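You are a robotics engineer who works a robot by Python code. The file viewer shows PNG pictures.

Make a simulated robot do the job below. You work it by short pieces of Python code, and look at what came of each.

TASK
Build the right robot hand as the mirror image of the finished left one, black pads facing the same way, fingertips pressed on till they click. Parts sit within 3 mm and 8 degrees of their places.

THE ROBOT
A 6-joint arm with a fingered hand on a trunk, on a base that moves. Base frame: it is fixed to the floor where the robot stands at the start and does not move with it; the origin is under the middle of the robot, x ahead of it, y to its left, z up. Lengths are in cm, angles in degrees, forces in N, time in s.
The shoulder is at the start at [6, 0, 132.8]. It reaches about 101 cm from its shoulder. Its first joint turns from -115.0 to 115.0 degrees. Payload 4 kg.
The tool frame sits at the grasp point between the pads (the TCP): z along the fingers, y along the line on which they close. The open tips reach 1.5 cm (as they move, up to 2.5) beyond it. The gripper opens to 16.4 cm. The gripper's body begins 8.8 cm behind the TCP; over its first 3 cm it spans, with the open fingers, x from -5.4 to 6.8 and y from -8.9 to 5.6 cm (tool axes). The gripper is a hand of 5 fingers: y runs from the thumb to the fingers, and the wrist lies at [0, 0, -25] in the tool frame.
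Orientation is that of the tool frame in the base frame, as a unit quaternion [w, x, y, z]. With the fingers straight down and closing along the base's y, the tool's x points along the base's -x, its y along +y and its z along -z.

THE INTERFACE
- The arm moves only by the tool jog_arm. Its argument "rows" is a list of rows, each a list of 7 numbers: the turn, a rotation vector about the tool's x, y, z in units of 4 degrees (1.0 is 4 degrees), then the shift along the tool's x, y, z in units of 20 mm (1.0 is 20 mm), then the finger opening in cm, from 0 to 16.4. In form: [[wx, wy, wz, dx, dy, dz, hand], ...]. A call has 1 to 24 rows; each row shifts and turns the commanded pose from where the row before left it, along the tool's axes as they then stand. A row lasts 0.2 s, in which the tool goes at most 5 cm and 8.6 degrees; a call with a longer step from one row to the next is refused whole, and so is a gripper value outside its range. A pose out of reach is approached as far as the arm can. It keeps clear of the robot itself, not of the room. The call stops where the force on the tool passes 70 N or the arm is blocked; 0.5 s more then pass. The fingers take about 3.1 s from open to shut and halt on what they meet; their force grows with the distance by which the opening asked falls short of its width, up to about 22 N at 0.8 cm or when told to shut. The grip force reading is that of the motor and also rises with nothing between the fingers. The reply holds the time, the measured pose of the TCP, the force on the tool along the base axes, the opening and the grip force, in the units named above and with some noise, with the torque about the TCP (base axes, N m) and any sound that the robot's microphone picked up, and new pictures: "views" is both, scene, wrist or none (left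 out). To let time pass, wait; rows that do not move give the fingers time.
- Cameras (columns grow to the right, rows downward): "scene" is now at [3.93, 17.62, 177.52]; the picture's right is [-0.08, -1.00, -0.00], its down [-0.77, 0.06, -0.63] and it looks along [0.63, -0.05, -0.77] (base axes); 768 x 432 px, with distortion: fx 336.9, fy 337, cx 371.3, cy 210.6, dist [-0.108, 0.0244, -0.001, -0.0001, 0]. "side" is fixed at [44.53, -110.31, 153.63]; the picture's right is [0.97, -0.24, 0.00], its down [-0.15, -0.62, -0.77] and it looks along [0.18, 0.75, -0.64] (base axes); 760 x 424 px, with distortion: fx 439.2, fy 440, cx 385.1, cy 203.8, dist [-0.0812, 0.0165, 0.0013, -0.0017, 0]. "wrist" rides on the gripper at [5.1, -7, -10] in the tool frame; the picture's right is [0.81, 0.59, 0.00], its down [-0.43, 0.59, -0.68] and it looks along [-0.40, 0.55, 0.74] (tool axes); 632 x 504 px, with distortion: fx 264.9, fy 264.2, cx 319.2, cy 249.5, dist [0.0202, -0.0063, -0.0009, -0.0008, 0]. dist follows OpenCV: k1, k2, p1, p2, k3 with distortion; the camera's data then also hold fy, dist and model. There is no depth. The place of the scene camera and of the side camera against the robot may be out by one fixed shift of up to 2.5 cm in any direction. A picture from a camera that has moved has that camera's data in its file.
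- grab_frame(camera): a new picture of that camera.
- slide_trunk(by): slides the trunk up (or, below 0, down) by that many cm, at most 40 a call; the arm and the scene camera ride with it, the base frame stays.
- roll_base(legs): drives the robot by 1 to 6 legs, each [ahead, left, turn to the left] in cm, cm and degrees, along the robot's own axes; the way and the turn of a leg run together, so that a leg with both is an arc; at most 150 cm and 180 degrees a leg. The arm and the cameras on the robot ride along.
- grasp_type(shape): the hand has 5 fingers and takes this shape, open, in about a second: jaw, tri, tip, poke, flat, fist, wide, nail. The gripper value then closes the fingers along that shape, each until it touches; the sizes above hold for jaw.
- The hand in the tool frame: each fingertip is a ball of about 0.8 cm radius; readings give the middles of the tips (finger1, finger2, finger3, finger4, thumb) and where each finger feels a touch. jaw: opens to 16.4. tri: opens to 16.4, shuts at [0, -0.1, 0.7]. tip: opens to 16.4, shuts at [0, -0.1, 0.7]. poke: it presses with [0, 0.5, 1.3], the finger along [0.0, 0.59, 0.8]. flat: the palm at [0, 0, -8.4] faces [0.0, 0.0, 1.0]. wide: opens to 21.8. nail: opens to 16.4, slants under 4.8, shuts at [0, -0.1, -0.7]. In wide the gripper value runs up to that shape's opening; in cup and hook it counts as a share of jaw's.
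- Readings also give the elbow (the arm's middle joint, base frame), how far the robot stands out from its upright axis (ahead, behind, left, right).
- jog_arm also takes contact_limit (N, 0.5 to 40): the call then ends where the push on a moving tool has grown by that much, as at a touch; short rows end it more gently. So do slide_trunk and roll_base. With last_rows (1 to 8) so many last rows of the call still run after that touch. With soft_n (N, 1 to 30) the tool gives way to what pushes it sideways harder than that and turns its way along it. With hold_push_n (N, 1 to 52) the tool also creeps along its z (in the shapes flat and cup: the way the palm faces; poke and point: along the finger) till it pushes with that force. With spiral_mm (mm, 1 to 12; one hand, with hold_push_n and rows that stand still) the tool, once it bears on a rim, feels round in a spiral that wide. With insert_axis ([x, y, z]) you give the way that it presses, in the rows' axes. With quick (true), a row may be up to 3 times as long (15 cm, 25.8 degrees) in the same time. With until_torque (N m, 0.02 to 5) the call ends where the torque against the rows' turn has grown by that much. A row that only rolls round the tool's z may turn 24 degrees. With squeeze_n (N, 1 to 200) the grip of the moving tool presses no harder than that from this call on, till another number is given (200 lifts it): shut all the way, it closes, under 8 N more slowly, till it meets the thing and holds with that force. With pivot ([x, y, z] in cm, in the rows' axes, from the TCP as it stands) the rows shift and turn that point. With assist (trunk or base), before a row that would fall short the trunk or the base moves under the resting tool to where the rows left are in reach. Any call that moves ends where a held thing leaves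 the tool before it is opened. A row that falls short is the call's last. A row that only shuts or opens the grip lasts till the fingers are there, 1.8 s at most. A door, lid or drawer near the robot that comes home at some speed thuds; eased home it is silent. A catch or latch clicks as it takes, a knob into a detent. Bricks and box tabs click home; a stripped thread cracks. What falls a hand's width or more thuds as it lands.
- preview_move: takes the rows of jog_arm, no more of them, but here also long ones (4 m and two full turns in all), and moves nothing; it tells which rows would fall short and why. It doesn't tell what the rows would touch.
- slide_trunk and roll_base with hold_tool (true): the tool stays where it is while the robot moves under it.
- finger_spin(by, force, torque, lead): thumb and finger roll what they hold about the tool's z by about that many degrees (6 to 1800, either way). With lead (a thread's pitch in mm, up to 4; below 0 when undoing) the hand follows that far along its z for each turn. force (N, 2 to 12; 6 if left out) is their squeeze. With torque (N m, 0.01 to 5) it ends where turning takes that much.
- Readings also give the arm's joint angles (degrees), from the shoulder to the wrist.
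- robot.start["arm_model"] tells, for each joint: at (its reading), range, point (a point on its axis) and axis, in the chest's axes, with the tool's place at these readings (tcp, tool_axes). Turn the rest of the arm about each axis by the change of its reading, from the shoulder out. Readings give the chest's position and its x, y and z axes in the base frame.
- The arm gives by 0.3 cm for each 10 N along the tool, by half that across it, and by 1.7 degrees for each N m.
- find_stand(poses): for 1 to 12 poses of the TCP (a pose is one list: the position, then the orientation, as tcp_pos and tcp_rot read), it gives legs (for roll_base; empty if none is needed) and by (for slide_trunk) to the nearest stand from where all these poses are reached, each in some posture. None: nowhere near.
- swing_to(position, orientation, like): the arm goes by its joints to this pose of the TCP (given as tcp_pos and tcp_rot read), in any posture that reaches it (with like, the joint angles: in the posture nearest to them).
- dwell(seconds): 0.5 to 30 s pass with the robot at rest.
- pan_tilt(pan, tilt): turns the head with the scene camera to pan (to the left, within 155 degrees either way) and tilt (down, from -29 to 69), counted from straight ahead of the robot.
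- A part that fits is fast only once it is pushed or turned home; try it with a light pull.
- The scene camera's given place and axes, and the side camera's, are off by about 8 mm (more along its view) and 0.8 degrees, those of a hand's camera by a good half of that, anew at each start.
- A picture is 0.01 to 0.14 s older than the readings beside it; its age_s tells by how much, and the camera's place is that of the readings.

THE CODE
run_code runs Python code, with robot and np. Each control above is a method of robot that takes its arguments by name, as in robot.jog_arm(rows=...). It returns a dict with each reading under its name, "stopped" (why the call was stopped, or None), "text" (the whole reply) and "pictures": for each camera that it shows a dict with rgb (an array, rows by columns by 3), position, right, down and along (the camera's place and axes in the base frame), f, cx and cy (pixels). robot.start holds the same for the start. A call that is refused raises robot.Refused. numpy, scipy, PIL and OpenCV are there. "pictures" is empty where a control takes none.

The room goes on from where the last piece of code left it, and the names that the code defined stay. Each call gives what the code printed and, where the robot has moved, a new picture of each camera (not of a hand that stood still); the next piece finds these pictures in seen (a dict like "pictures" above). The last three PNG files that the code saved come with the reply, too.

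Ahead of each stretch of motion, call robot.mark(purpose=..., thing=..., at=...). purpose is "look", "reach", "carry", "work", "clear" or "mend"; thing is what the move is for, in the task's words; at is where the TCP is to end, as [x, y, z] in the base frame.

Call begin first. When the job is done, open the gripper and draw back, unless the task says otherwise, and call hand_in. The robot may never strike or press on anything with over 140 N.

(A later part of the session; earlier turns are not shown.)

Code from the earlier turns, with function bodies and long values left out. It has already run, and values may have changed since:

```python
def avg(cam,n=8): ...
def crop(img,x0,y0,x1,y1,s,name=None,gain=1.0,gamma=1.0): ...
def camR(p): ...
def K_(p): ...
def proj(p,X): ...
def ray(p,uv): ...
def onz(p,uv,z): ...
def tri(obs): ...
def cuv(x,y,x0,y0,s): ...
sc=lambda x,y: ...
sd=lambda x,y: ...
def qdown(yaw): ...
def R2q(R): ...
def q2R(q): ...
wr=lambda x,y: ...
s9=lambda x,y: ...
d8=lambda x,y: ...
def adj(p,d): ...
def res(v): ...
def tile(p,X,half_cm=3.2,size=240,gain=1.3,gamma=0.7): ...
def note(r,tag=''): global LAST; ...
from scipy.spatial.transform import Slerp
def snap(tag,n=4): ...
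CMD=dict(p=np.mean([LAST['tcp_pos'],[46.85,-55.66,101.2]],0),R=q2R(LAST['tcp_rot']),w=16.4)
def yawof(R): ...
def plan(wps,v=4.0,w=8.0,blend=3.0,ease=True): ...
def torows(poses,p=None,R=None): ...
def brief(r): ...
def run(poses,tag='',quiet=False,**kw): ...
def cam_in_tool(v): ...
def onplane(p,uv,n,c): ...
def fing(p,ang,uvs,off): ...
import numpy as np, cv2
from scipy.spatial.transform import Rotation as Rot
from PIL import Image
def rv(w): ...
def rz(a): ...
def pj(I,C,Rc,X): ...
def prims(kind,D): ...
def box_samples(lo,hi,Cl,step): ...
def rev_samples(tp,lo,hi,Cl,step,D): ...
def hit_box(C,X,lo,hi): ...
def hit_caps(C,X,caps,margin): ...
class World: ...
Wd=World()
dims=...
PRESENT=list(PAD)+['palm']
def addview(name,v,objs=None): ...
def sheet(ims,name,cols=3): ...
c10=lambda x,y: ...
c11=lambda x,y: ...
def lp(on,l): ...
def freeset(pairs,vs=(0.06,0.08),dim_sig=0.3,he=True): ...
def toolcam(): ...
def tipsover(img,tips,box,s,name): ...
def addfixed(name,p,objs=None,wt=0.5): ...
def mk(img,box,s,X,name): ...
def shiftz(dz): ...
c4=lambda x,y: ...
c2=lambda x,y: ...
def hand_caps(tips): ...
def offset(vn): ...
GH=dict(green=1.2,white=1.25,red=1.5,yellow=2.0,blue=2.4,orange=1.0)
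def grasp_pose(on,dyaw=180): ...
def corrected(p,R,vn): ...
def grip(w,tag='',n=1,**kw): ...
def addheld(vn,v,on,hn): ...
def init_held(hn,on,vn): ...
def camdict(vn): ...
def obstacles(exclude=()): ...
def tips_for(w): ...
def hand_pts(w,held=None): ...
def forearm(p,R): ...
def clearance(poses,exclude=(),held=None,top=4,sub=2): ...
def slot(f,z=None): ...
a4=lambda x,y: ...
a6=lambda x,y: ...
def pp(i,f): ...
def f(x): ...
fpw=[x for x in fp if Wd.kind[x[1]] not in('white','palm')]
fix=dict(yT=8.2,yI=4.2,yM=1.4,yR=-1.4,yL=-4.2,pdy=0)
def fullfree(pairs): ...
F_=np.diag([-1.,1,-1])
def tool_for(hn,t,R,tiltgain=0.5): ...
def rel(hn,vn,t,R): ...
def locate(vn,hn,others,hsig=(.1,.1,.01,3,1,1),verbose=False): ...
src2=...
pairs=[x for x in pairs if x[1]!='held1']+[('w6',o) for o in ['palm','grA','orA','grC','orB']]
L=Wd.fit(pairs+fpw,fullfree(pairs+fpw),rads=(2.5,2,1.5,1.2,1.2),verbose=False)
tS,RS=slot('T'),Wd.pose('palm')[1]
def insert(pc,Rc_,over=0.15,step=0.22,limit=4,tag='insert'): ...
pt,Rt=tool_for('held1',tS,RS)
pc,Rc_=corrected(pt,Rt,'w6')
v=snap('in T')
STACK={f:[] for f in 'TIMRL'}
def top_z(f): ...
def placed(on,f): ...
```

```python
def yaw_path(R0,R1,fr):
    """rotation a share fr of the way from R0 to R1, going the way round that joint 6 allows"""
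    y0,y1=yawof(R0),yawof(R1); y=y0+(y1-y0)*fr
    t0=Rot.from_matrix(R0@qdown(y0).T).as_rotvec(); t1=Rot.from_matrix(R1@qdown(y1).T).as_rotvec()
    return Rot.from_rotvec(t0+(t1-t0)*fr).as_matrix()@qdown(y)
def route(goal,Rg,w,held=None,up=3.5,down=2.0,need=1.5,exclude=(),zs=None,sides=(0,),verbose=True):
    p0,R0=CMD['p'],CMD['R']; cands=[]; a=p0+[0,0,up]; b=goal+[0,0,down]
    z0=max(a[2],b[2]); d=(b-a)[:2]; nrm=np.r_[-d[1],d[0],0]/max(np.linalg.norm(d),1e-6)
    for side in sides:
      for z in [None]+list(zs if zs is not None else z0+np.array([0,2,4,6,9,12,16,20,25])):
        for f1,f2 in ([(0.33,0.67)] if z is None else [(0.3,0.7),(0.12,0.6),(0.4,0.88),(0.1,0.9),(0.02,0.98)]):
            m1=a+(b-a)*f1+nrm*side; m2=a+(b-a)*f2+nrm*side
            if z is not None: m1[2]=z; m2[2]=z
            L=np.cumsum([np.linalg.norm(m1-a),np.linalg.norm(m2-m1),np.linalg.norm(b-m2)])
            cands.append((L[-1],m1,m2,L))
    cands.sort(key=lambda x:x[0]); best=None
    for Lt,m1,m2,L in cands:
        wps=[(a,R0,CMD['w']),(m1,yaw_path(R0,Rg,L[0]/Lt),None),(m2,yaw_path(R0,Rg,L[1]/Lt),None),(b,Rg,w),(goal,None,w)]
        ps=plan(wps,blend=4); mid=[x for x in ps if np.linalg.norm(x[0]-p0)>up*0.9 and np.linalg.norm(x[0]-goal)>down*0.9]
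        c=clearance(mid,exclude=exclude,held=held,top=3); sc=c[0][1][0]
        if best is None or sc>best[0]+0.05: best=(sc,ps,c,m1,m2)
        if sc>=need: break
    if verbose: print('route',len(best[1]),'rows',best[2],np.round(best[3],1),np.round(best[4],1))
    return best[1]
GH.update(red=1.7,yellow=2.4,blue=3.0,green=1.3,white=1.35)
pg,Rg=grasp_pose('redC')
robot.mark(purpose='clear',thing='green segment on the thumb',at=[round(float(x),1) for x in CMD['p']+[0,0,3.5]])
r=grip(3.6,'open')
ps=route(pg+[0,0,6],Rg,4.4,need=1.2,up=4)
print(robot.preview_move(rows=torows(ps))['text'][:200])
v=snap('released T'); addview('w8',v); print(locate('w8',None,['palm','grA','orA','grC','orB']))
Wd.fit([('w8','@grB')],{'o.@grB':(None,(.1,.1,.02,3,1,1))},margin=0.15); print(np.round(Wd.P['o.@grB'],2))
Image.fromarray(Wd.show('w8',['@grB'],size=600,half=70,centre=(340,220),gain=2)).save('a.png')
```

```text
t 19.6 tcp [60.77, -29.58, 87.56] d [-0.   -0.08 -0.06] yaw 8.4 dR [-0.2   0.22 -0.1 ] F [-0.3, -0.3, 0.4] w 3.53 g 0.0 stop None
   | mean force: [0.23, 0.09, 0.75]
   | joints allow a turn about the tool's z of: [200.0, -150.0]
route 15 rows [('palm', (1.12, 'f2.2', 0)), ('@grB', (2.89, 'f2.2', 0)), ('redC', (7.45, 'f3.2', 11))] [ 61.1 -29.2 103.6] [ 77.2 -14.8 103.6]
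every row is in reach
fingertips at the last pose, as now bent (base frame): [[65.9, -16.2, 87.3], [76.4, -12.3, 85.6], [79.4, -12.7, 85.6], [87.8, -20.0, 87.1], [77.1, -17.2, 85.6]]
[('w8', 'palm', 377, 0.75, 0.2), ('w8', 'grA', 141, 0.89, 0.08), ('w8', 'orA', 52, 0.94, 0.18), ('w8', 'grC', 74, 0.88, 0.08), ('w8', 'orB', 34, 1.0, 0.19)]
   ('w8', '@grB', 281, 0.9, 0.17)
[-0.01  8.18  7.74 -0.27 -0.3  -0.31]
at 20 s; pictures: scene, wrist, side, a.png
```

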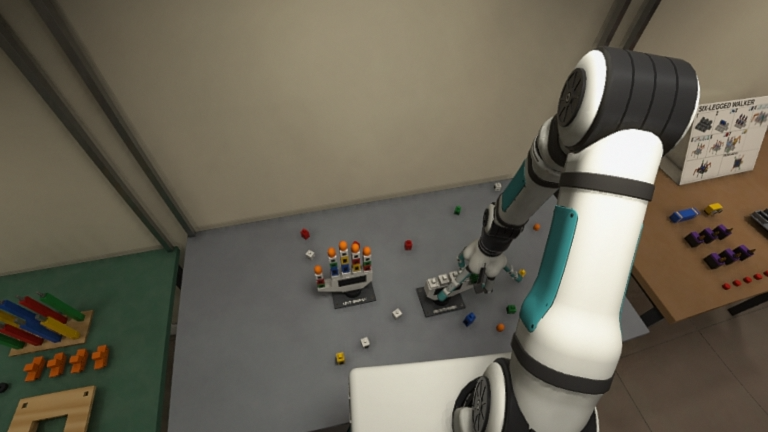

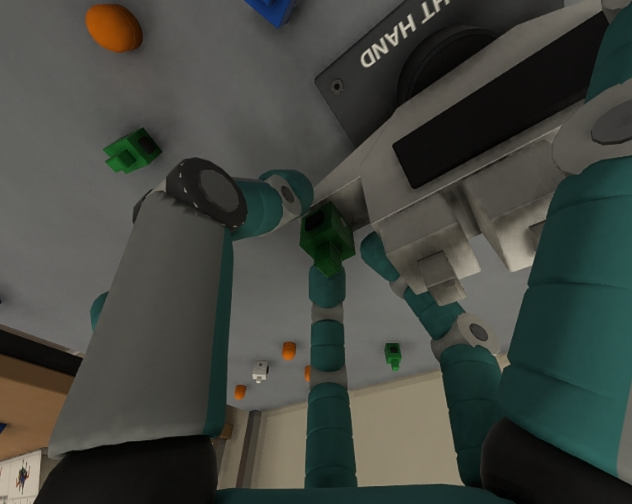

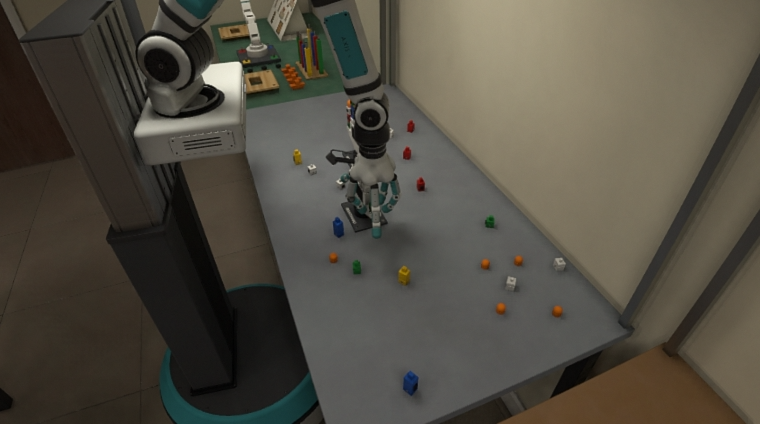

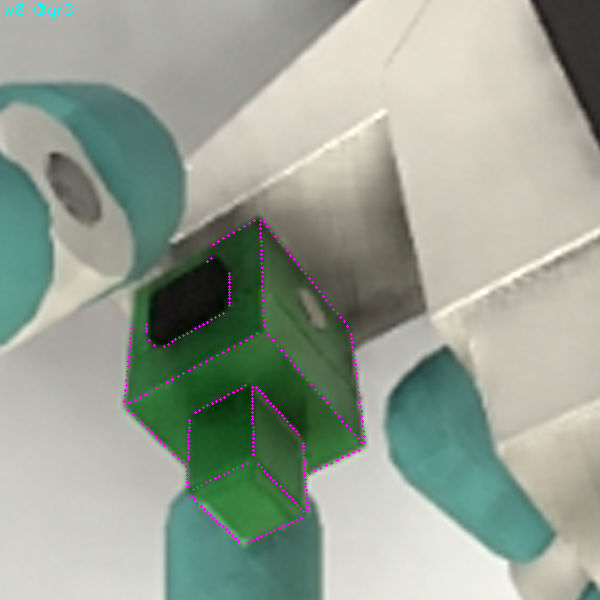

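```python
def clear_arr(PP,ob,held):
    out=[]
    T=np.array([o[1] for o in ob]); RR=np.array([o[2] for o in ob]); LO=np.array([o[3] for o in ob]); HI=np.array([o[4] for o in ob])
    for p,R,w in PP:
        P,Rr,N=hand_pts(w,held); X=P@R.T+p; fa=forearm(p,R)
        if fa is None: out.append((-9,'REACH','')); continue
        X=np.vstack([X]+[fa[0]+(fa[1]-fa[0])*s for s in np.linspace(0.1,1,10)]); Rr=np.r_[Rr,[5.]*10]; N=N+['arm']*10
        l=np.einsum('onk,okj->onj',X[None]-T[:,None],RR); q=np.maximum(LO[:,None]-l,l-HI[:,None]); d=np.linalg.norm(np.maximum(q,0),axis=2)+np.minimum(q.max(2),0)-Rr
        i,j=np.unravel_index(d.argmin(),d.shape); out.append((float(d[i,j]),ob[i][0],N[j]))
    return out
def dense(ps,p0=None):
    PP=[]; prev=(CMD['p'],CMD['R'],CMD['w'])
    for x in ps:
        sl=Slerp([0,1],Rot.from_matrix([prev[1],x[1]]))
        for s in (1/3,2/3,1): PP.append((prev[0]+(x[0]-prev[0])*s,sl(s).as_matrix(),x[2]))
        prev=x
    return PP
def route(goal,Rg,w,held=None,up=3.5,down=2.0,need=2.0,exclude=(),sides=(0,),verbose=True,blend=4):
    p0,R0=CMD['p'],CMD['R']; cands=[]; a=p0+[0,0,up]; b=goal+[0,0,down]; ob=obstacles(exclude)
    cs=min(x[0] for x in clear_arr([(p0+[0,0,h],R0,CMD['w']) for h in np.linspace(0,up,5)],ob,held)); cg=min(x[0] for x in clear_arr([(goal+[0,0,h],Rg,w) for h in np.linspace(0,down,3)],ob,held))
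    z0=max(a[2],b[2]); d=(b-a)[:2]; nrm=np.r_[-d[1],d[0],0]/max(np.linalg.norm(d),1e-6)
    for side in sides:
      for z in [None]+list(z0+np.array([0,1.5,3,4.5,6,8,10,13,16,20,25])):
        for f1,f2 in ([(0.33,0.67)] if z is None else [(0.3,0.7),(0.12,0.5),(0.5,0.88),(0.12,0.88),(0.02,0.5),(0.5,0.98),(0.02,0.98)]):
            m1=a+(b-a)*f1+nrm*side; m2=a+(b-a)*f2+nrm*side
            if z is not None: m1[2]=z; m2[2]=z
            L=np.cumsum([np.linalg.norm(m1-a),np.linalg.norm(m2-m1),np.linalg.norm(b-m2)])
            cands.append((L[-1],m1,m2,L))
    cands.sort(key=lambda x:x[0]); best=None
    for Lt,m1,m2,L in cands:
        wps=[(a,R0,CMD['w']),(m1,yaw_path(R0,Rg,L[0]/Lt),None),(m2,yaw_path(R0,Rg,L[1]/Lt),None),(b,Rg,w),(goal,None,w)]
        ps=plan(wps,blend=blend); PP=dense(ps); c=clear_arr(PP,ob,held)
        req=[min(need,cs-0.1+0.5*np.linalg.norm((x[0]-p0)[:2])+0.05*abs(yawof(x[1])-yawof(R0)),cg-0.1+0.5*np.linalg.norm((x[0]-goal)[:2])+0.05*abs(yawof(x[1])-yawof(Rg))) for x in PP]
        m=np.array([x[0] for x in c])-req; j=m.argmin()
        if best is None or m[j]>best[0]+0.02: best=(m[j],ps,(round(c[j][0],2),)+c[j][1:]+(j//3,),m1,m2)
        if m[j]>=0: break
    if verbose: print('route',len(best[1]),'rows, margin %.2f'%best[0],best[2],'ends %.2f %.2f'%(cs,cg),np.round(best[3],1),np.round(best[4],1))
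    route.margin=best[0]
    return best[1]
def reachable(ps):
    t=robot.preview_move(rows=torows(ps[:24]))['text']; ok=t.startswith('every row is in reach')
    if not ok: print(t)
    return ok
NV=[9]
def look(tag,hn=None,on=None,n=4):
    v=snap(tag,n); vn='w%d'%NV[0]; NV[0]+=1
    addview(vn,v,[o for o in PRESENT if o!=on]+([hn] if hn else [])); return vn
def find_part(on,vn,others=(),rng=0.6,yaws=(-9,-6,-3,0,3,6,9)):
    k=Wd.kind[on]; old=Wd.P['o.'+on].copy(); sc=Wd.coarse(vn,on,rng,(0,) if k=='orange' else yaws,0.06)
    L=Wd.fit([(vn,on)],{'o.'+on:(None,[.5,.5,0,0 if k=='orange' else 10,0,0])},rads=(2.5,1.5,1.2,1.2),verbose=False,margin=0.15)
    print(on,np.round(Wd.P['o.'+on][[0,1,3]],2),'moved',np.round((Wd.P['o.'+on]-old)[[0,1,3]],2),L)
ps=route(pg+[0,0,6],Rg,4.4,up=4)
if route.margin>-0.3 and reachable(ps):
    robot.mark(purpose='reach',thing='red segment for the thumb',at=[round(float(x),1) for x in pg])
    r=run(ps,'hover redC'); vn=look('hover redC'); find_part('redC',vn)
    sheet([Wd.show(vn,['redC'],size=500,gain=1.6,draw=d) for d in (0,1)],'a.png',2)
```

```text
route 13 rows, margin 0.10 (0.46, '@grB', 'f2.2', np.int64(0)) ends 0.46 3.87 [ 62.8 -27.7  96.1] [ 69.2 -22.   96.1]
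t 23.3 tcp [77.56, -14.59, 86.41] d [ 0.   -0.04  0.03] yaw 80.1 dR [-0.1   0.12 -0.11] F [1.5, 0.7, -0.1] w 4.17 g 0.1 stop None
   | joints allow a turn about the tool's z of: [250.0, -90.0]
redC [ 77.67 -14.58 -90.99] moved [0.13 0.06 8.77] [('w9', 'redC', 210, 0.68, 0.28)]
at 23 s; pictures: scene, wrist, side, a.png
```

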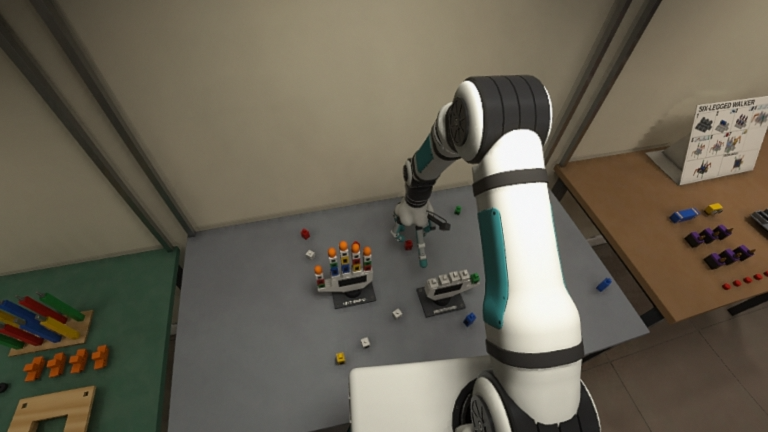

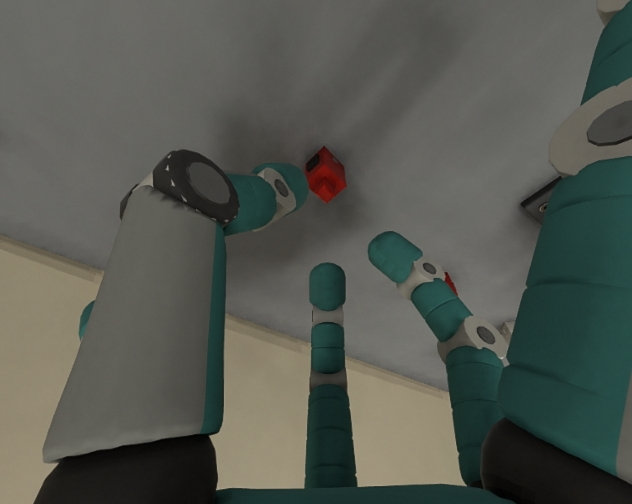

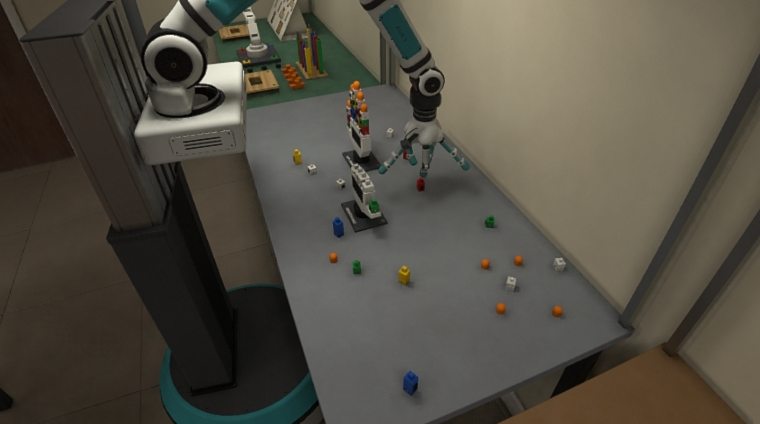

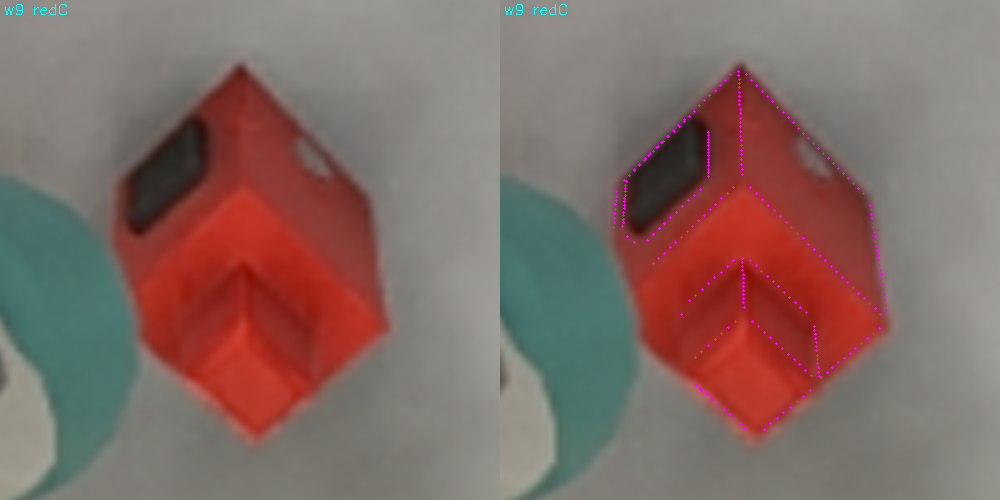

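```python
def fit_kind(on,vns):
    k=Wd.kind[on]; fr={'o.'+on:(None,[.5,.5,0,0 if k=='orange' else 10,0,0])}
    for d in ([ 'H'+k,'a0'+k,'a1'+k] if k!='orange' else ['oH','oD','oR'])+(['wD','wH'] if k=='white' else []): fr['d.'+d]=(None,0.2)
    L=Wd.fit([(v,on) for v in vns],fr,rads=(2.5,2,1.5,1.2,1.2),verbose=False,margin=0.15)
    for d in fr:
        if d[0]=='d': dims[d[2:]]=float(Wd.P[d][0]); print(d,np.round(Wd.P[d],2),end=' ')
    print(np.round(Wd.P['o.'+on][[0,1,3]],2),L)
fit_kind('redC',['w9'])
NH=[2]
def pick(on,vn,dyaw=180,wopen=3.6,sq=12,pose=None):
    pg,Rg=grasp_pose(on,dyaw) if pose is None else pose; pc,Rc_=corrected(pg,Rg,vn)
    ps=plan([(pc+[0,0,3.0],Rc_,None),(pc,None,wopen)],v=2.0,blend=1.5)
    c=[x for x in clearance(ps,exclude=[on],top=3) if x[0]!='table']; print('down clearance',c[0])
    if c[0][1][0]<0.25: print('TOO TIGHT'); return None
    r=run(ps+[(pc,Rc_,wopen)],'down '+on,quiet=True)
    if r['stopped']: return None
    r=grip(0,'close '+on,squeeze_n=sq)
    hn='held%d'%NH[0]; NH[0]+=1; v2=look('closed '+on,hn,on)
    # tool pose from the hover's offset and the readings
    dp,dr=offset(vn); pe=CMD['p']+dp; Wd.P['v.'+v2][:3]=0.5*(pe-Wd.views[v2]['p'])
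    p,Rt=Wd.tool(v2); t,R=Wd.pose(on); tl=F_@Rt.T@(t-p); Rl=F_@Rt.T@R; yw=np.degrees(np.arctan2(Rl[1,0],Rl[0,0])); tv=np.degrees(Rot.from_matrix(Rl@rz(-yw)).as_rotvec())
    Wd.P['o.'+hn]=np.r_[tl,yw+tv[2],tv[:2]]; Wd.kind[hn]=Wd.kind[on]; m=Wd.P['o.'+hn].copy(); ro=Wd.kind[on]=='orange'
    Wd.coarse(v2,hn,0.3,(0,) if ro else (-4,-2,0,2,4),0.05)
    L=Wd.fit([(v2,hn)],{'o.'+hn:(m,[.3,.3,.03,0 if ro else 10,1.5,1.5])},rads=(2.5,1.5,1.2,1.2),margin=0.15,verbose=False)
    print('expected',np.round(m,2),'held',np.round(Wd.P['o.'+hn],2),L); HELD.update(on=on,hn=hn,prior=m,vn=v2); PRESENT.remove(on)
    return hn
HELD={}
hn=pick('redC','w9')
sheet([Wd.show(HELD['vn'],[hn],size=500,half=50,centre=(330,235),gain=2,draw=d) for d in (0,1)],'a.png',2)
```

```text
d.Hred [2.66] d.a0red [0.79] d.a1red [1.84] [ 77.64 -14.59 -90.93] [('w9', 'redC', 211, 0.82, 0.27)]
down clearance ('palm', (3.12, 'f1.2', 3))
t 26.2 tcp [77.53, -14.76, 80.4] d [-0.05 -0.25  0.01] yaw 89.0 dR [-0.34  0.33 -0.16] F [0.8, 0.2, -0.2] w 2.24 g 11.7 stop None
   | mean force: [0.12, -0.01, 0.13]
   | touch: [-, [0.98, 0.94, 0.61], [-0.8, 1.03, 0.59], -, [0.0, -1.32, 0.57]]
   | joints allow a turn about the tool's z of: [260.0, -80.0]
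expected [  0.03  -0.    -2.37 -89.89   0.26  -0.25] held [ -0.07  -0.01  -2.32 -88.66  -0.86   1.12] [('w10', 'held2', 224, 0.79, 0.32)]
at 26 s; pictures: scene, wrist, side, a.png
```

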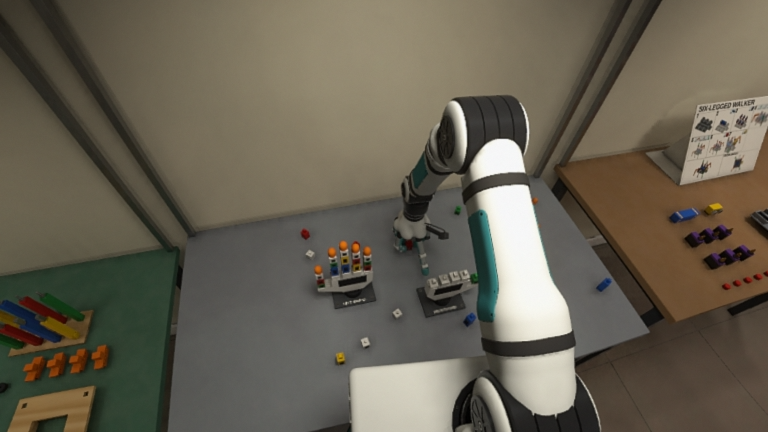

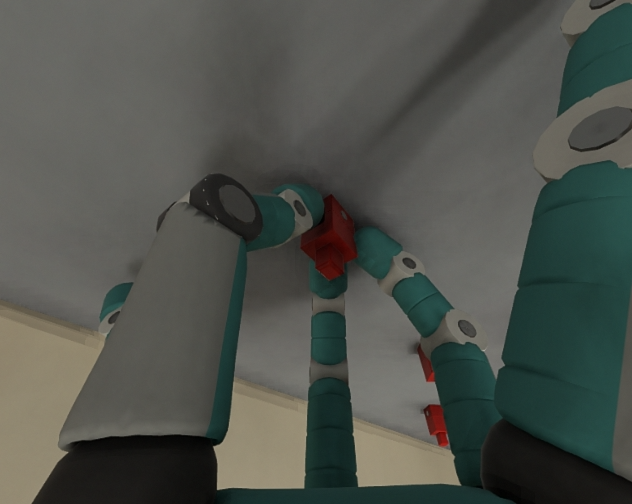

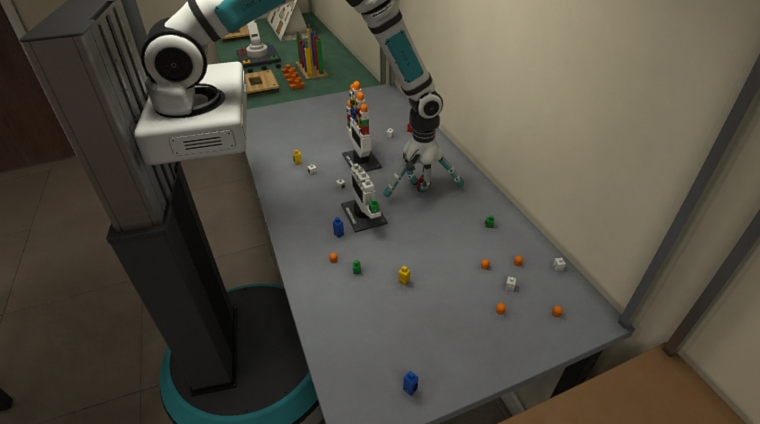

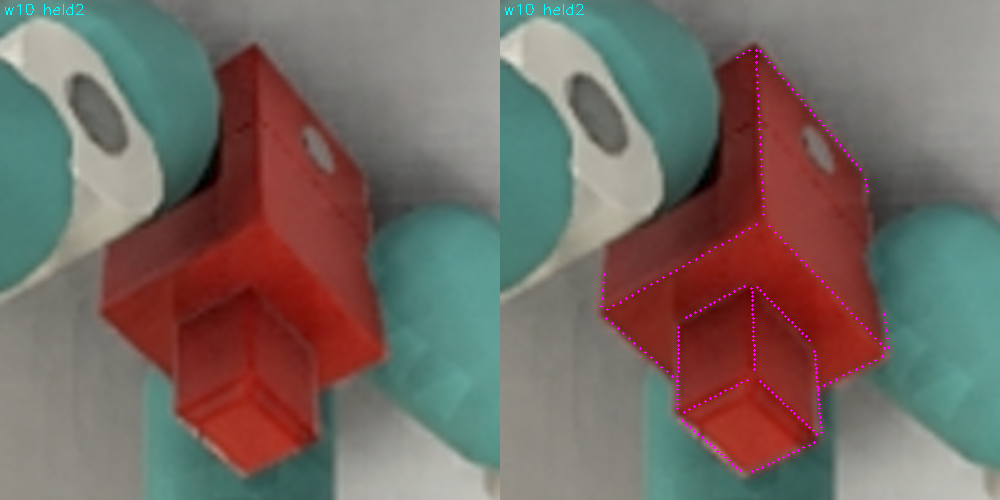

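```python
_prims0=prims
def prims(kind,D):
    o=_prims0(kind,D)
    if kind in('white','orange'): return o
    for i in ([0,1,3,5,7] if kind=='palm' else [1]):
        tp,lo,hi=o[i]; c=D['ch']; o.append(('cap',np.array([lo[0]+c,lo[1]+c,hi[2]]),np.array([hi[0]-c,hi[1]-c,hi[2]+D['cH']])))
    return o
s_=open('vis.py').read(); s_=s_[s_.index('class World'):]
s_=s_.replace("if tp in('box','pad') else","if tp in('box','pad','cap') else").replace("            F.append(f);T.append(d);B.append","            if tp=='cap' and len(f): k=f[:,2]==1; f,d=f[k],d[k]\n            F.append(f);T.append(d);B.append")
exec(s_); Wd.__class__=World
for k,x in dict(ch=0.08,cH=0.17,pH=1.0).items(): dims[k]=x; Wd.P['d.'+k]=np.array([x])
hp=[('w9','redC'),('w10','held2'),('w8','@grB'),('w7','held1')]+[(v,o) for v in('w7','w8') for o in ['palm','grA','orA','grC','orB']]
pairs+=hp
def globalfit(rads=(1.5,1.2,1.2)):
    fr=fullfree(pairs+fpw)
    for k in fr:
        if k.startswith('o.held'): fr[k]=(None,[.3,.3,.05,0 if Wd.kind[k[2:]]=='orange' else 10,1.5,1.5])
        if k.startswith('o.@'):
            fr[k]=(None,[.05,.05,.05,0 if Wd.kind[k[2:]]=='orange' else 1,.3,.3])
    L=Wd.fit(pairs+fpw,fr,rads=rads,verbose=False,margin=0.15)
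    print('he',np.round(Wd.P['he'],2),'zt',np.round(Wd.P['zt'],2),'palm',np.round(Wd.P['o.palm'],2))
    print({k:round(float(x),2) for k,x in Wd.D().items() if k[0] in 'zHpcDWwo' and k[:2] not in('pd','pl') or k=='pD'}); return L
L=globalfit(); print([l for l in L if l[1][:4] in('held','redC','@grB')]); print(np.round(Wd.P['o.held2'],2),np.round(Wd.P['o.@grB'],2))
sheet([Wd.show(v,[h],size=450,half=45,centre=(330,238),gain=2) for v,h in [('w10','held2'),('w8','@grB')]],'a.png',2)
```

```text
he [-0.6   0.11  0.95  0.17  0.03 -0.09] zt [77.93] palm [ 59.63 -21.37   0.   188.11   0.     0.  ]
{'D': 1.99, 'W': 1.77, 'Hgreen': 2.05, 'Hred': 2.72, 'Hyellow': 3.53, 'Hblue': 4.34, 'Hwhite': 2.11, 'pD': 0.99, 'pW': 0.8, 'pH': 1.07, 'wD': 0.6, 'wH': 0.8, 'oD': 1.87, 'oH': 2.08, 'oR': 0.9, 'zT': 7.74, 'zI': 12.91, 'zM': 13.32, 'zR': 12.95, 'zL': 12.14, 'zP': 11.28, 'ch': 0.04, 'cH': 0.07}
[('w9', 'redC', 234, 0.85, 0.19), ('w10', 'held2', 252, 0.77, 0.24), ('w8', '@grB', 309, 0.91, 0.19), ('w7', 'held1', 239, 0.89, 0.18), ('s0', 'redC', 23, 0.78, 0.32), ('h0', 'redC', 17, 0.82, 0.2), ('h1', 'redC', 20, 0.8, 0.32)]
[ -0.09  -0.02  -2.32 -89.01  -0.41   0.91] [-0.03  8.19  7.73 -0.2  -0.07 -0.22]
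at 26 s; pictures: a.png
```

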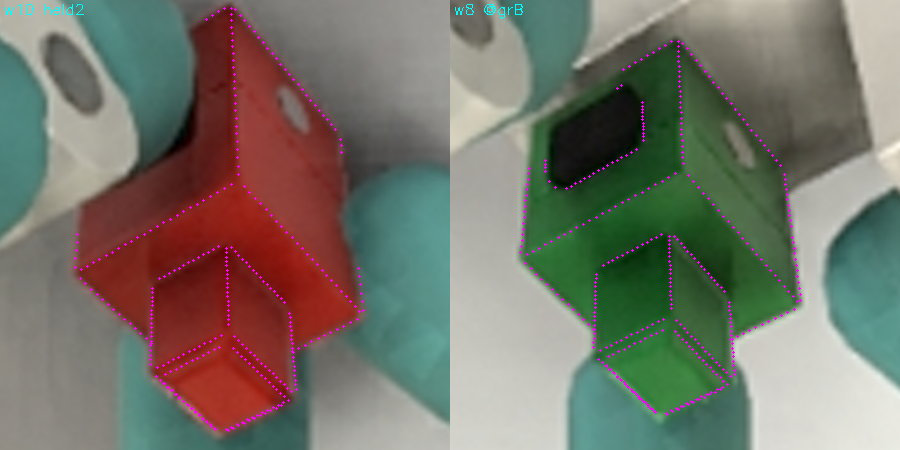

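```python
def target(f):
    if not STACK[f]: return slot(f),Wd.pose('palm')[1]
    n=STACK[f][-1]; t,R=Wd.pose(n); o=Wd.P['o.'+n]
    return t+R@[0,0,Wd.D()['H'+Wd.kind[n]]], Wd.pose('palm')[1]@rz(o[3]*0.7)
def tool_for(hn,t,R,tiltgain=0.6):
    o=Wd.P['o.'+hn]; m=HELD['prior']; tl=m[4:6]+(o[4:6]-m[4:6])*tiltgain; Rh=F_@rv([tl[0],tl[1],0])@rz(o[3]); th=F_@o[:3]
    Rt=R@Rh.T; return t-Rt@th,Rt
def refs(vn): return [o for o in Wd.views[vn]['objs'] if o[:4]!='held' and (o=='palm' or o[0]=='@' or (o in ('grA','orA','grC','orB','orC','yelB')))]
OFF=[np.array([-0.1,0.03,0.05]),np.array([-0.2,0.1,0])]
def measure_place(f,tag,zs=0.01):
    hn=HELD['hn']; vn=look(tag,hn); L=locate(vn,hn,refs(vn),hsig=(.1,.1,zs,0 if Wd.kind[hn]=='orange' else 3,1.5,1.5))
    t,R=target(f); e=rel(hn,vn,t,R); print(vn,'v',np.round(Wd.P['v.'+vn],2),'held',np.round(Wd.P['o.'+hn],2),'REL',e,[l[1:] for l in L if l[1]=='palm' or l[1][0] in '@h'])
    HELD['vn']=vn; return vn,e
def carry(f,hover=2.0,up=3.5,sides=(0,),name='',Rtool=None,need=2.0):
    hn=HELD['hn']; t,R=target(f)
    if Rtool is None: pt,Rt=tool_for(hn,t,R)
    else: Rt=Rtool; pt=t-Rt@F_@Wd.P['o.'+hn][:3]
    goal=pt+[0,0,hover]-OFF[0]; Rg=rv(OFF[1]).T@Rt
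    ps=route(goal,Rg,0,held=Wd.kind[hn],up=up,down=2.5,sides=sides,need=need)
    print('seat clearance',[x for x in clearance([(pt,Rt,w) for w in (2.2,3.4)],top=3,sub=1)])
    if route.margin<-0.4 or not reachable(ps): print('NOT GOING'); return None
    robot.mark(purpose='carry',thing=name,at=[round(float(x),1) for x in pt])
    r=run(ps,'carry'); vn,e=measure_place(f,'hover '+f); OFF[:]=offset(vn)
    sheet([Wd.show(vn,[hn]+refs(vn),size=560,half=75,centre=(335,205),gain=1.8,draw=d) for d in (0,1)],'a.png',2); return vn
vn=carry('T',name='red segment onto the thumb')
```

```text
route 14 rows, margin 0.10 (0.73, '@grB', 'held', np.int64(13)) ends 0.05 0.73 [ 72.6 -19.   96. ] [ 65.9 -25.1  96. ]
seat clearance [('@grB', (0.53, 'f2.2', 0)), ('palm', (0.67, 'f2.2', 1)), ('blueA', (7.79, 'f5.2', 1))]
t 29.5 tcp [60.81, -29.53, 91.96] d [-0.13  0.04 -0.02] yaw 7.1 dR [-0.08 -0.05  0.08] F [0.8, 0.0, 0.4] w 2.25 g 12.3 stop None
   | touch: [-, [0.99, 1.0, 0.61], [-0.81, 0.85, 0.47], -, [-0.02, -1.3, 0.6]]
   | joints allow a turn about the tool's z of: [190.0, -150.0]
w11 v [ 0.06 -0.06  0.   -0.01 -0.01  0.01] held [ -0.04  -0.05  -2.32 -90.18  -0.26   0.58] REL (array([-0.07,  0.04,  1.9 ]), array([-0.3,  0. , -1. ])) [('palm', 453, 0.73, 0.2), ('@grB', 157, 0.86, 0.2), ('held2', 252, 0.83, 0.2)]
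at 30 s; pictures: scene, wrist, side, a.png
```

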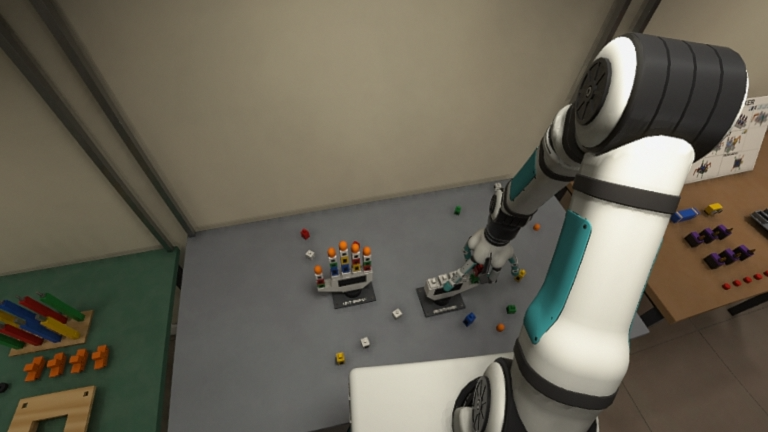

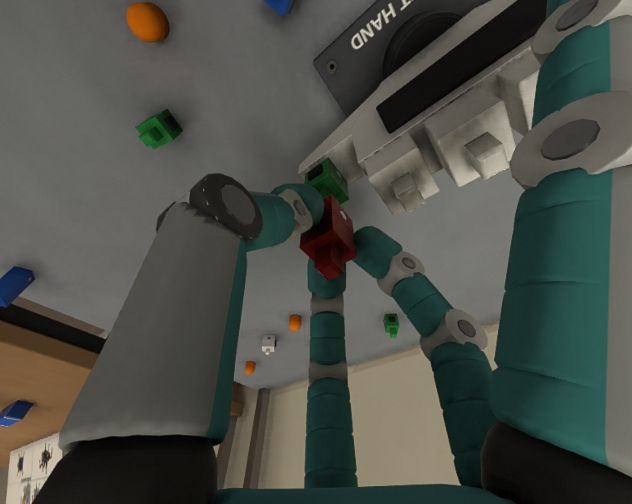

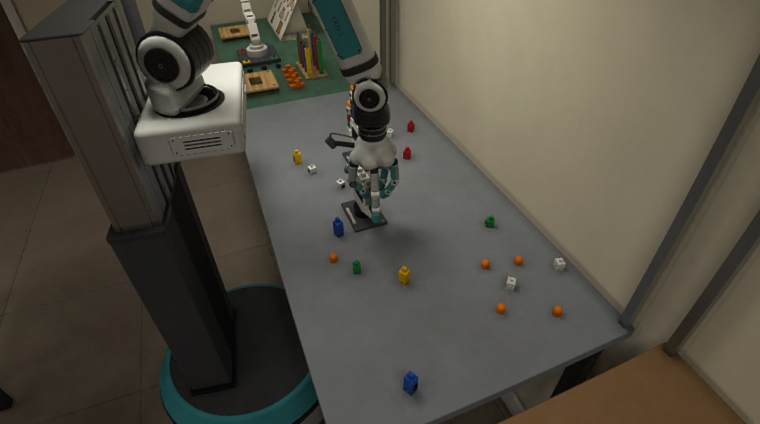

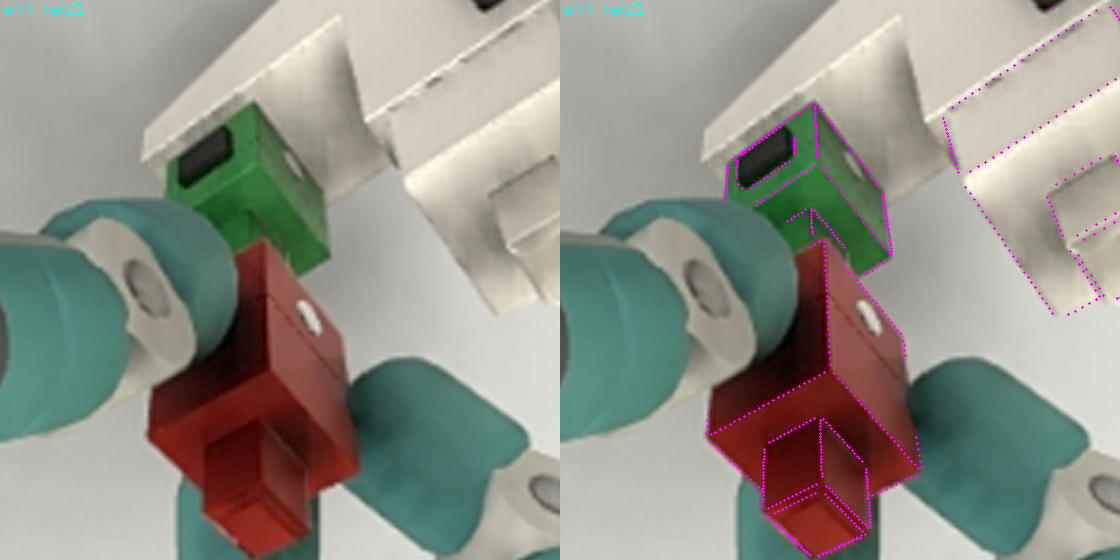

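```python
print(LAST['fingertips'])
def seat(f,over=0.2,limit=4,Rtool=None):
    hn=HELD['hn']; vn=HELD['vn']; t,R=target(f)
    if Rtool is None: pt,Rt=tool_for(hn,t,R)
    else: Rt=Rtool; pt=t-Rt@F_@Wd.P['o.'+hn][:3]
    pc,Rc_=corrected(pt,Rt,vn); dp,dr=offset(vn); h=CMD['p'][2]-pc[2]
    hs=[x for x in (h-0.25,) if x>1.45]+[x for x in [1.4,1.18,0.98,0.75,0.5,0.27,0.08,-0.07,-over] if x<h-0.05]
    r=run([(pc+[0,0,x],Rc_,0) for x in hs],'seat',contact_limit=limit)
    v2,e=measure_place(f,'seat '+f,zs=0.04)
    if r['stopped']: CMD.update(p=np.r_[pc[:2],Wd.tool(v2)[0][2]-dp[2]-0.03*max(r['contact_force'][2],0)],R=Rc_)
    sheet([Wd.show(v2,[hn]+refs(v2),size=560,half=75,centre=(335,205),gain=1.8,draw=d) for d in (0,1)],'a.png',2); return e
def release(f,w=3.4,name=''):
    on=HELD['on']; hn=HELD['hn']
    robot.mark(purpose='clear',thing=name,at=[round(float(x),1) for x in CMD['p']+[0,0,3.5]])
    r=grip(w,'open'); old=refs(HELD['vn']); t,R=target(f); n=placed(on,f); tp,Rp=Wd.pose('palm'); Wd.P['o.'+n][:3]=Rp.T@(t-tp); m=Wd.P['o.'+n].copy()
    vn=look('released '+on); ro=Wd.kind[on]=='orange'
    fr={'v.'+vn:(np.zeros(6),[.1]*3+[.07]*3),'o.'+n:(m,(.07,.07,.03,0 if ro else 3,.5,.5))}
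    L=Wd.fit([(vn,o) for o in old+[n]],fr,rads=(2.5,1.5,1.2,1.2),verbose=False,margin=0.15); print('placed',n,np.round(Wd.P['o.'+n],2),L[-1]); pairs.extend([(vn,o) for o in ['palm',n]])
    Image.fromarray(Wd.show(vn,[n]+old,size=500,half=75,centre=(335,215),gain=1.8)).save('b.png'); return vn
e=seat('T')
```

```text
[[10.01, -3.15, -0.04], [1.07, 1.53, 0.67], [-1.14, 1.34, 0.57], [-8.87, -2.87, 0.54], [0.05, -1.85, 0.64]]
t 32.2 tcp [60.86, -29.57, 90.23] d [-0.01 -0.03  0.35] yaw 7.9 dR [-0.05 -0.19 -0.15] F [0.4, -0.4, 2.1] w 2.25 g 11.9 stop stopped in row 10: the force on the tool changed by as much as was asked; the commanded pose now lies on the row's line, as far along as the tool got
   | touch: [-, [0.98, 1.02, 0.61], [-0.8, 0.93, 0.59], -, [0.03, -1.29, 0.56]]
   | joints allow a turn about the tool's z of: [200.0, -140.0]
   | stopped in row 10: the force on the tool changed by as much as was asked; the commanded pose now lies on the row's line, as far along as the tool got
w12 v [-0.01 -0.06 -0.12 -0.03  0.07 -0.  ] held [ -0.06  -0.06  -2.3  -89.29  -0.43   0.6 ] REL (array([ 0.06, -0.01,  0.12]), array([-0.3, -0.3,  0.7])) [('palm', 421, 0.73, 0.2), ('@grB', 81, 0.73, 0.43), ('held2', 255, 0.86, 0.21)]
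at 32 s; pictures: scene, wrist, side, a.png
```

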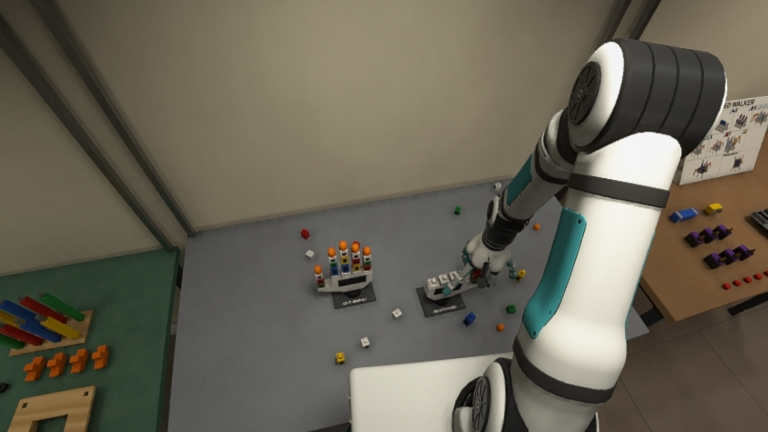

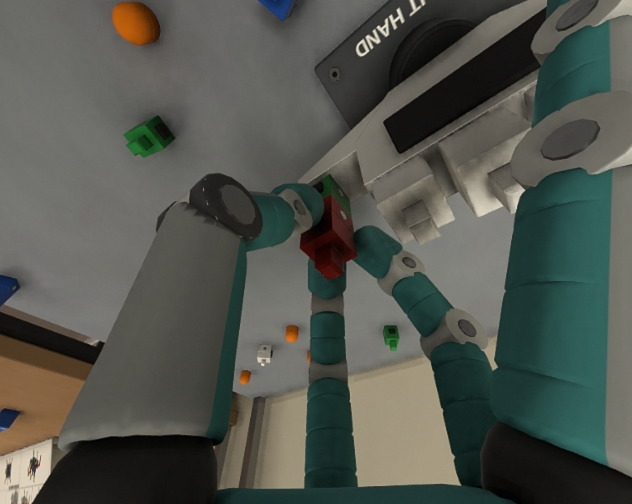

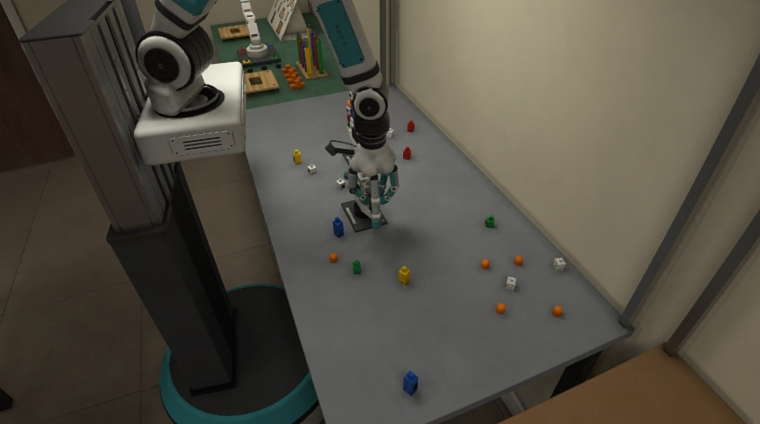

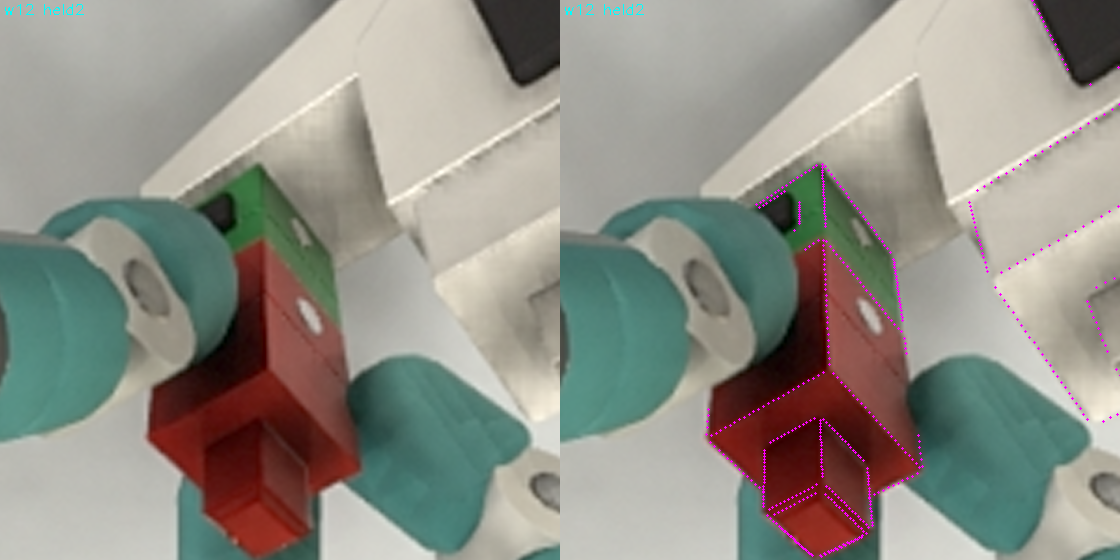

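```python
_hp_cache={}
def hand_pts(w,held=None):
    key=(round(max(w,2.2),1),held,GH.get(held))
    if key in _hp_cache: return _hp_cache[key]
    P=[];Rr=[];N=[]; u=lambda a:np.array([np.cos(np.radians(a)),np.sin(np.radians(a)),0]); z=np.array([0,0,1.])
    tp=tips_for(max(w,2.2)); tp[0]=u(-18)*11.9-z*1.1; tp[3]=u(198)*11.9-z*1.1; caps=list(enumerate(hand_caps(tp)))
    if w<3:
        for ro,zo in [(10.5,0),(9.0,0.6)]:
            tp[0]=u(-18)*ro+z*zo; tp[3]=u(198)*ro+z*zo; caps+=[x for x in enumerate(hand_caps(tp)) if x[0]//3 in(0,3)]
    for i,(a,b,r) in caps:
        for s in np.linspace(0,1,5): P.append(a+(b-a)*s); Rr.append(r if not(i%3==2) else r-0.1*s); N.append('f%d.%d'%(i//3+1,i%3))
    for a in np.arange(0,360,30):
        for zz,r0,r1 in [(-10.3,3.9,1.8),(-12.5,3.7,1.8),(-15,2.5,1.8)]: P.append([r0*np.cos(np.radians(a)),r0*np.sin(np.radians(a)),zz]); Rr.append(r1); N.append('body')
    for zz,r in [(-11.5,3),(-18,3.8),(-21,4.3),(-25,5.6)]: P.append([0,0,zz]); Rr.append(r); N.append('wrist')
    for q,r in [((5.2,-7.2,-10.2),1.5),((6.1,-8.4,-11.6),2.1),((4,-5.5,-13),1.2)]: P.append(q); Rr.append(r); N.append('cam')
    if held:
        for a in (-.5,.5):
            for b in (-.55,.55): P.append([a,b,GH[held]+0.7-0.55]); Rr.append(0.6); N.append('held')
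    _hp_cache[key]=(np.array(P,float),np.array(Rr),N); return _hp_cache[key]
def goto_part(on,dyaw=180,name='',hover=6,w=4.2,up=4,sides=(0,),pose=None,need=2.0):
    pg,Rg=grasp_pose(on,dyaw) if pose is None else pose
    ps=route(pg+[0,0,hover],Rg,w,up=up,sides=sides,need=need)
    if route.margin<-0.4 or not reachable(ps): print('NOT GOING'); return None
    robot.mark(purpose='reach',thing=name,at=[round(float(x),1) for x in pg])
    r=run(ps,'hover '+on); vn=look('hover '+on); find_part(on,vn)
    sheet([Wd.show(vn,[on],size=450,gain=1.3,draw=d) for d in (0,1)],'a.png',2); return vn
release('T',name='red segment on the thumb')
vn=goto_part('whiteC',name='white segment for the thumb',sides=(0,4,8))
```

```text
t 33.7 tcp [60.85, -29.57, 90.21] d [-0.02 -0.03  0.09] yaw 7.9 dR [-0.05 -0.19 -0.15] F [-0.2, 0.3, -0.4] w 3.42 g 0.0 stop None
   | mean force: [0.24, -0.01, 0.42]
   | joints allow a turn about the tool's z of: [200.0, -140.0]
placed @redC [-0.03  8.21  9.82  0.58 -0.4  -0.4 ] ('w13', '@redC', 291, 0.85, 0.18)
route 18 rows, margin 0.10 (1.7, 'palm', 'f5.0', np.int64(17)) ends 0.38 1.70 [ 59.3 -23.1  98.6] [ 57.2 -14.5  98.6]
t 37.7 tcp [55.63, -8.19, 85.88] d [-0.04 -0.1  -0.1 ] yaw 122.9 dR [-0.43  0.23  0.01] F [-0.2, -0.1, -0.3] w 4.16 g 0.2 stop None
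   | joints allow a turn about the tool's z of: [280.0, -70.0]
whiteC [ 55.79  -8.2  -60.33] moved [ 0.07 -0.03 -3.2 ] [('w14', 'whiteC', 192, 0.72, 0.32)]
at 38 s; pictures: scene, wrist, side, b.png, a.png
```

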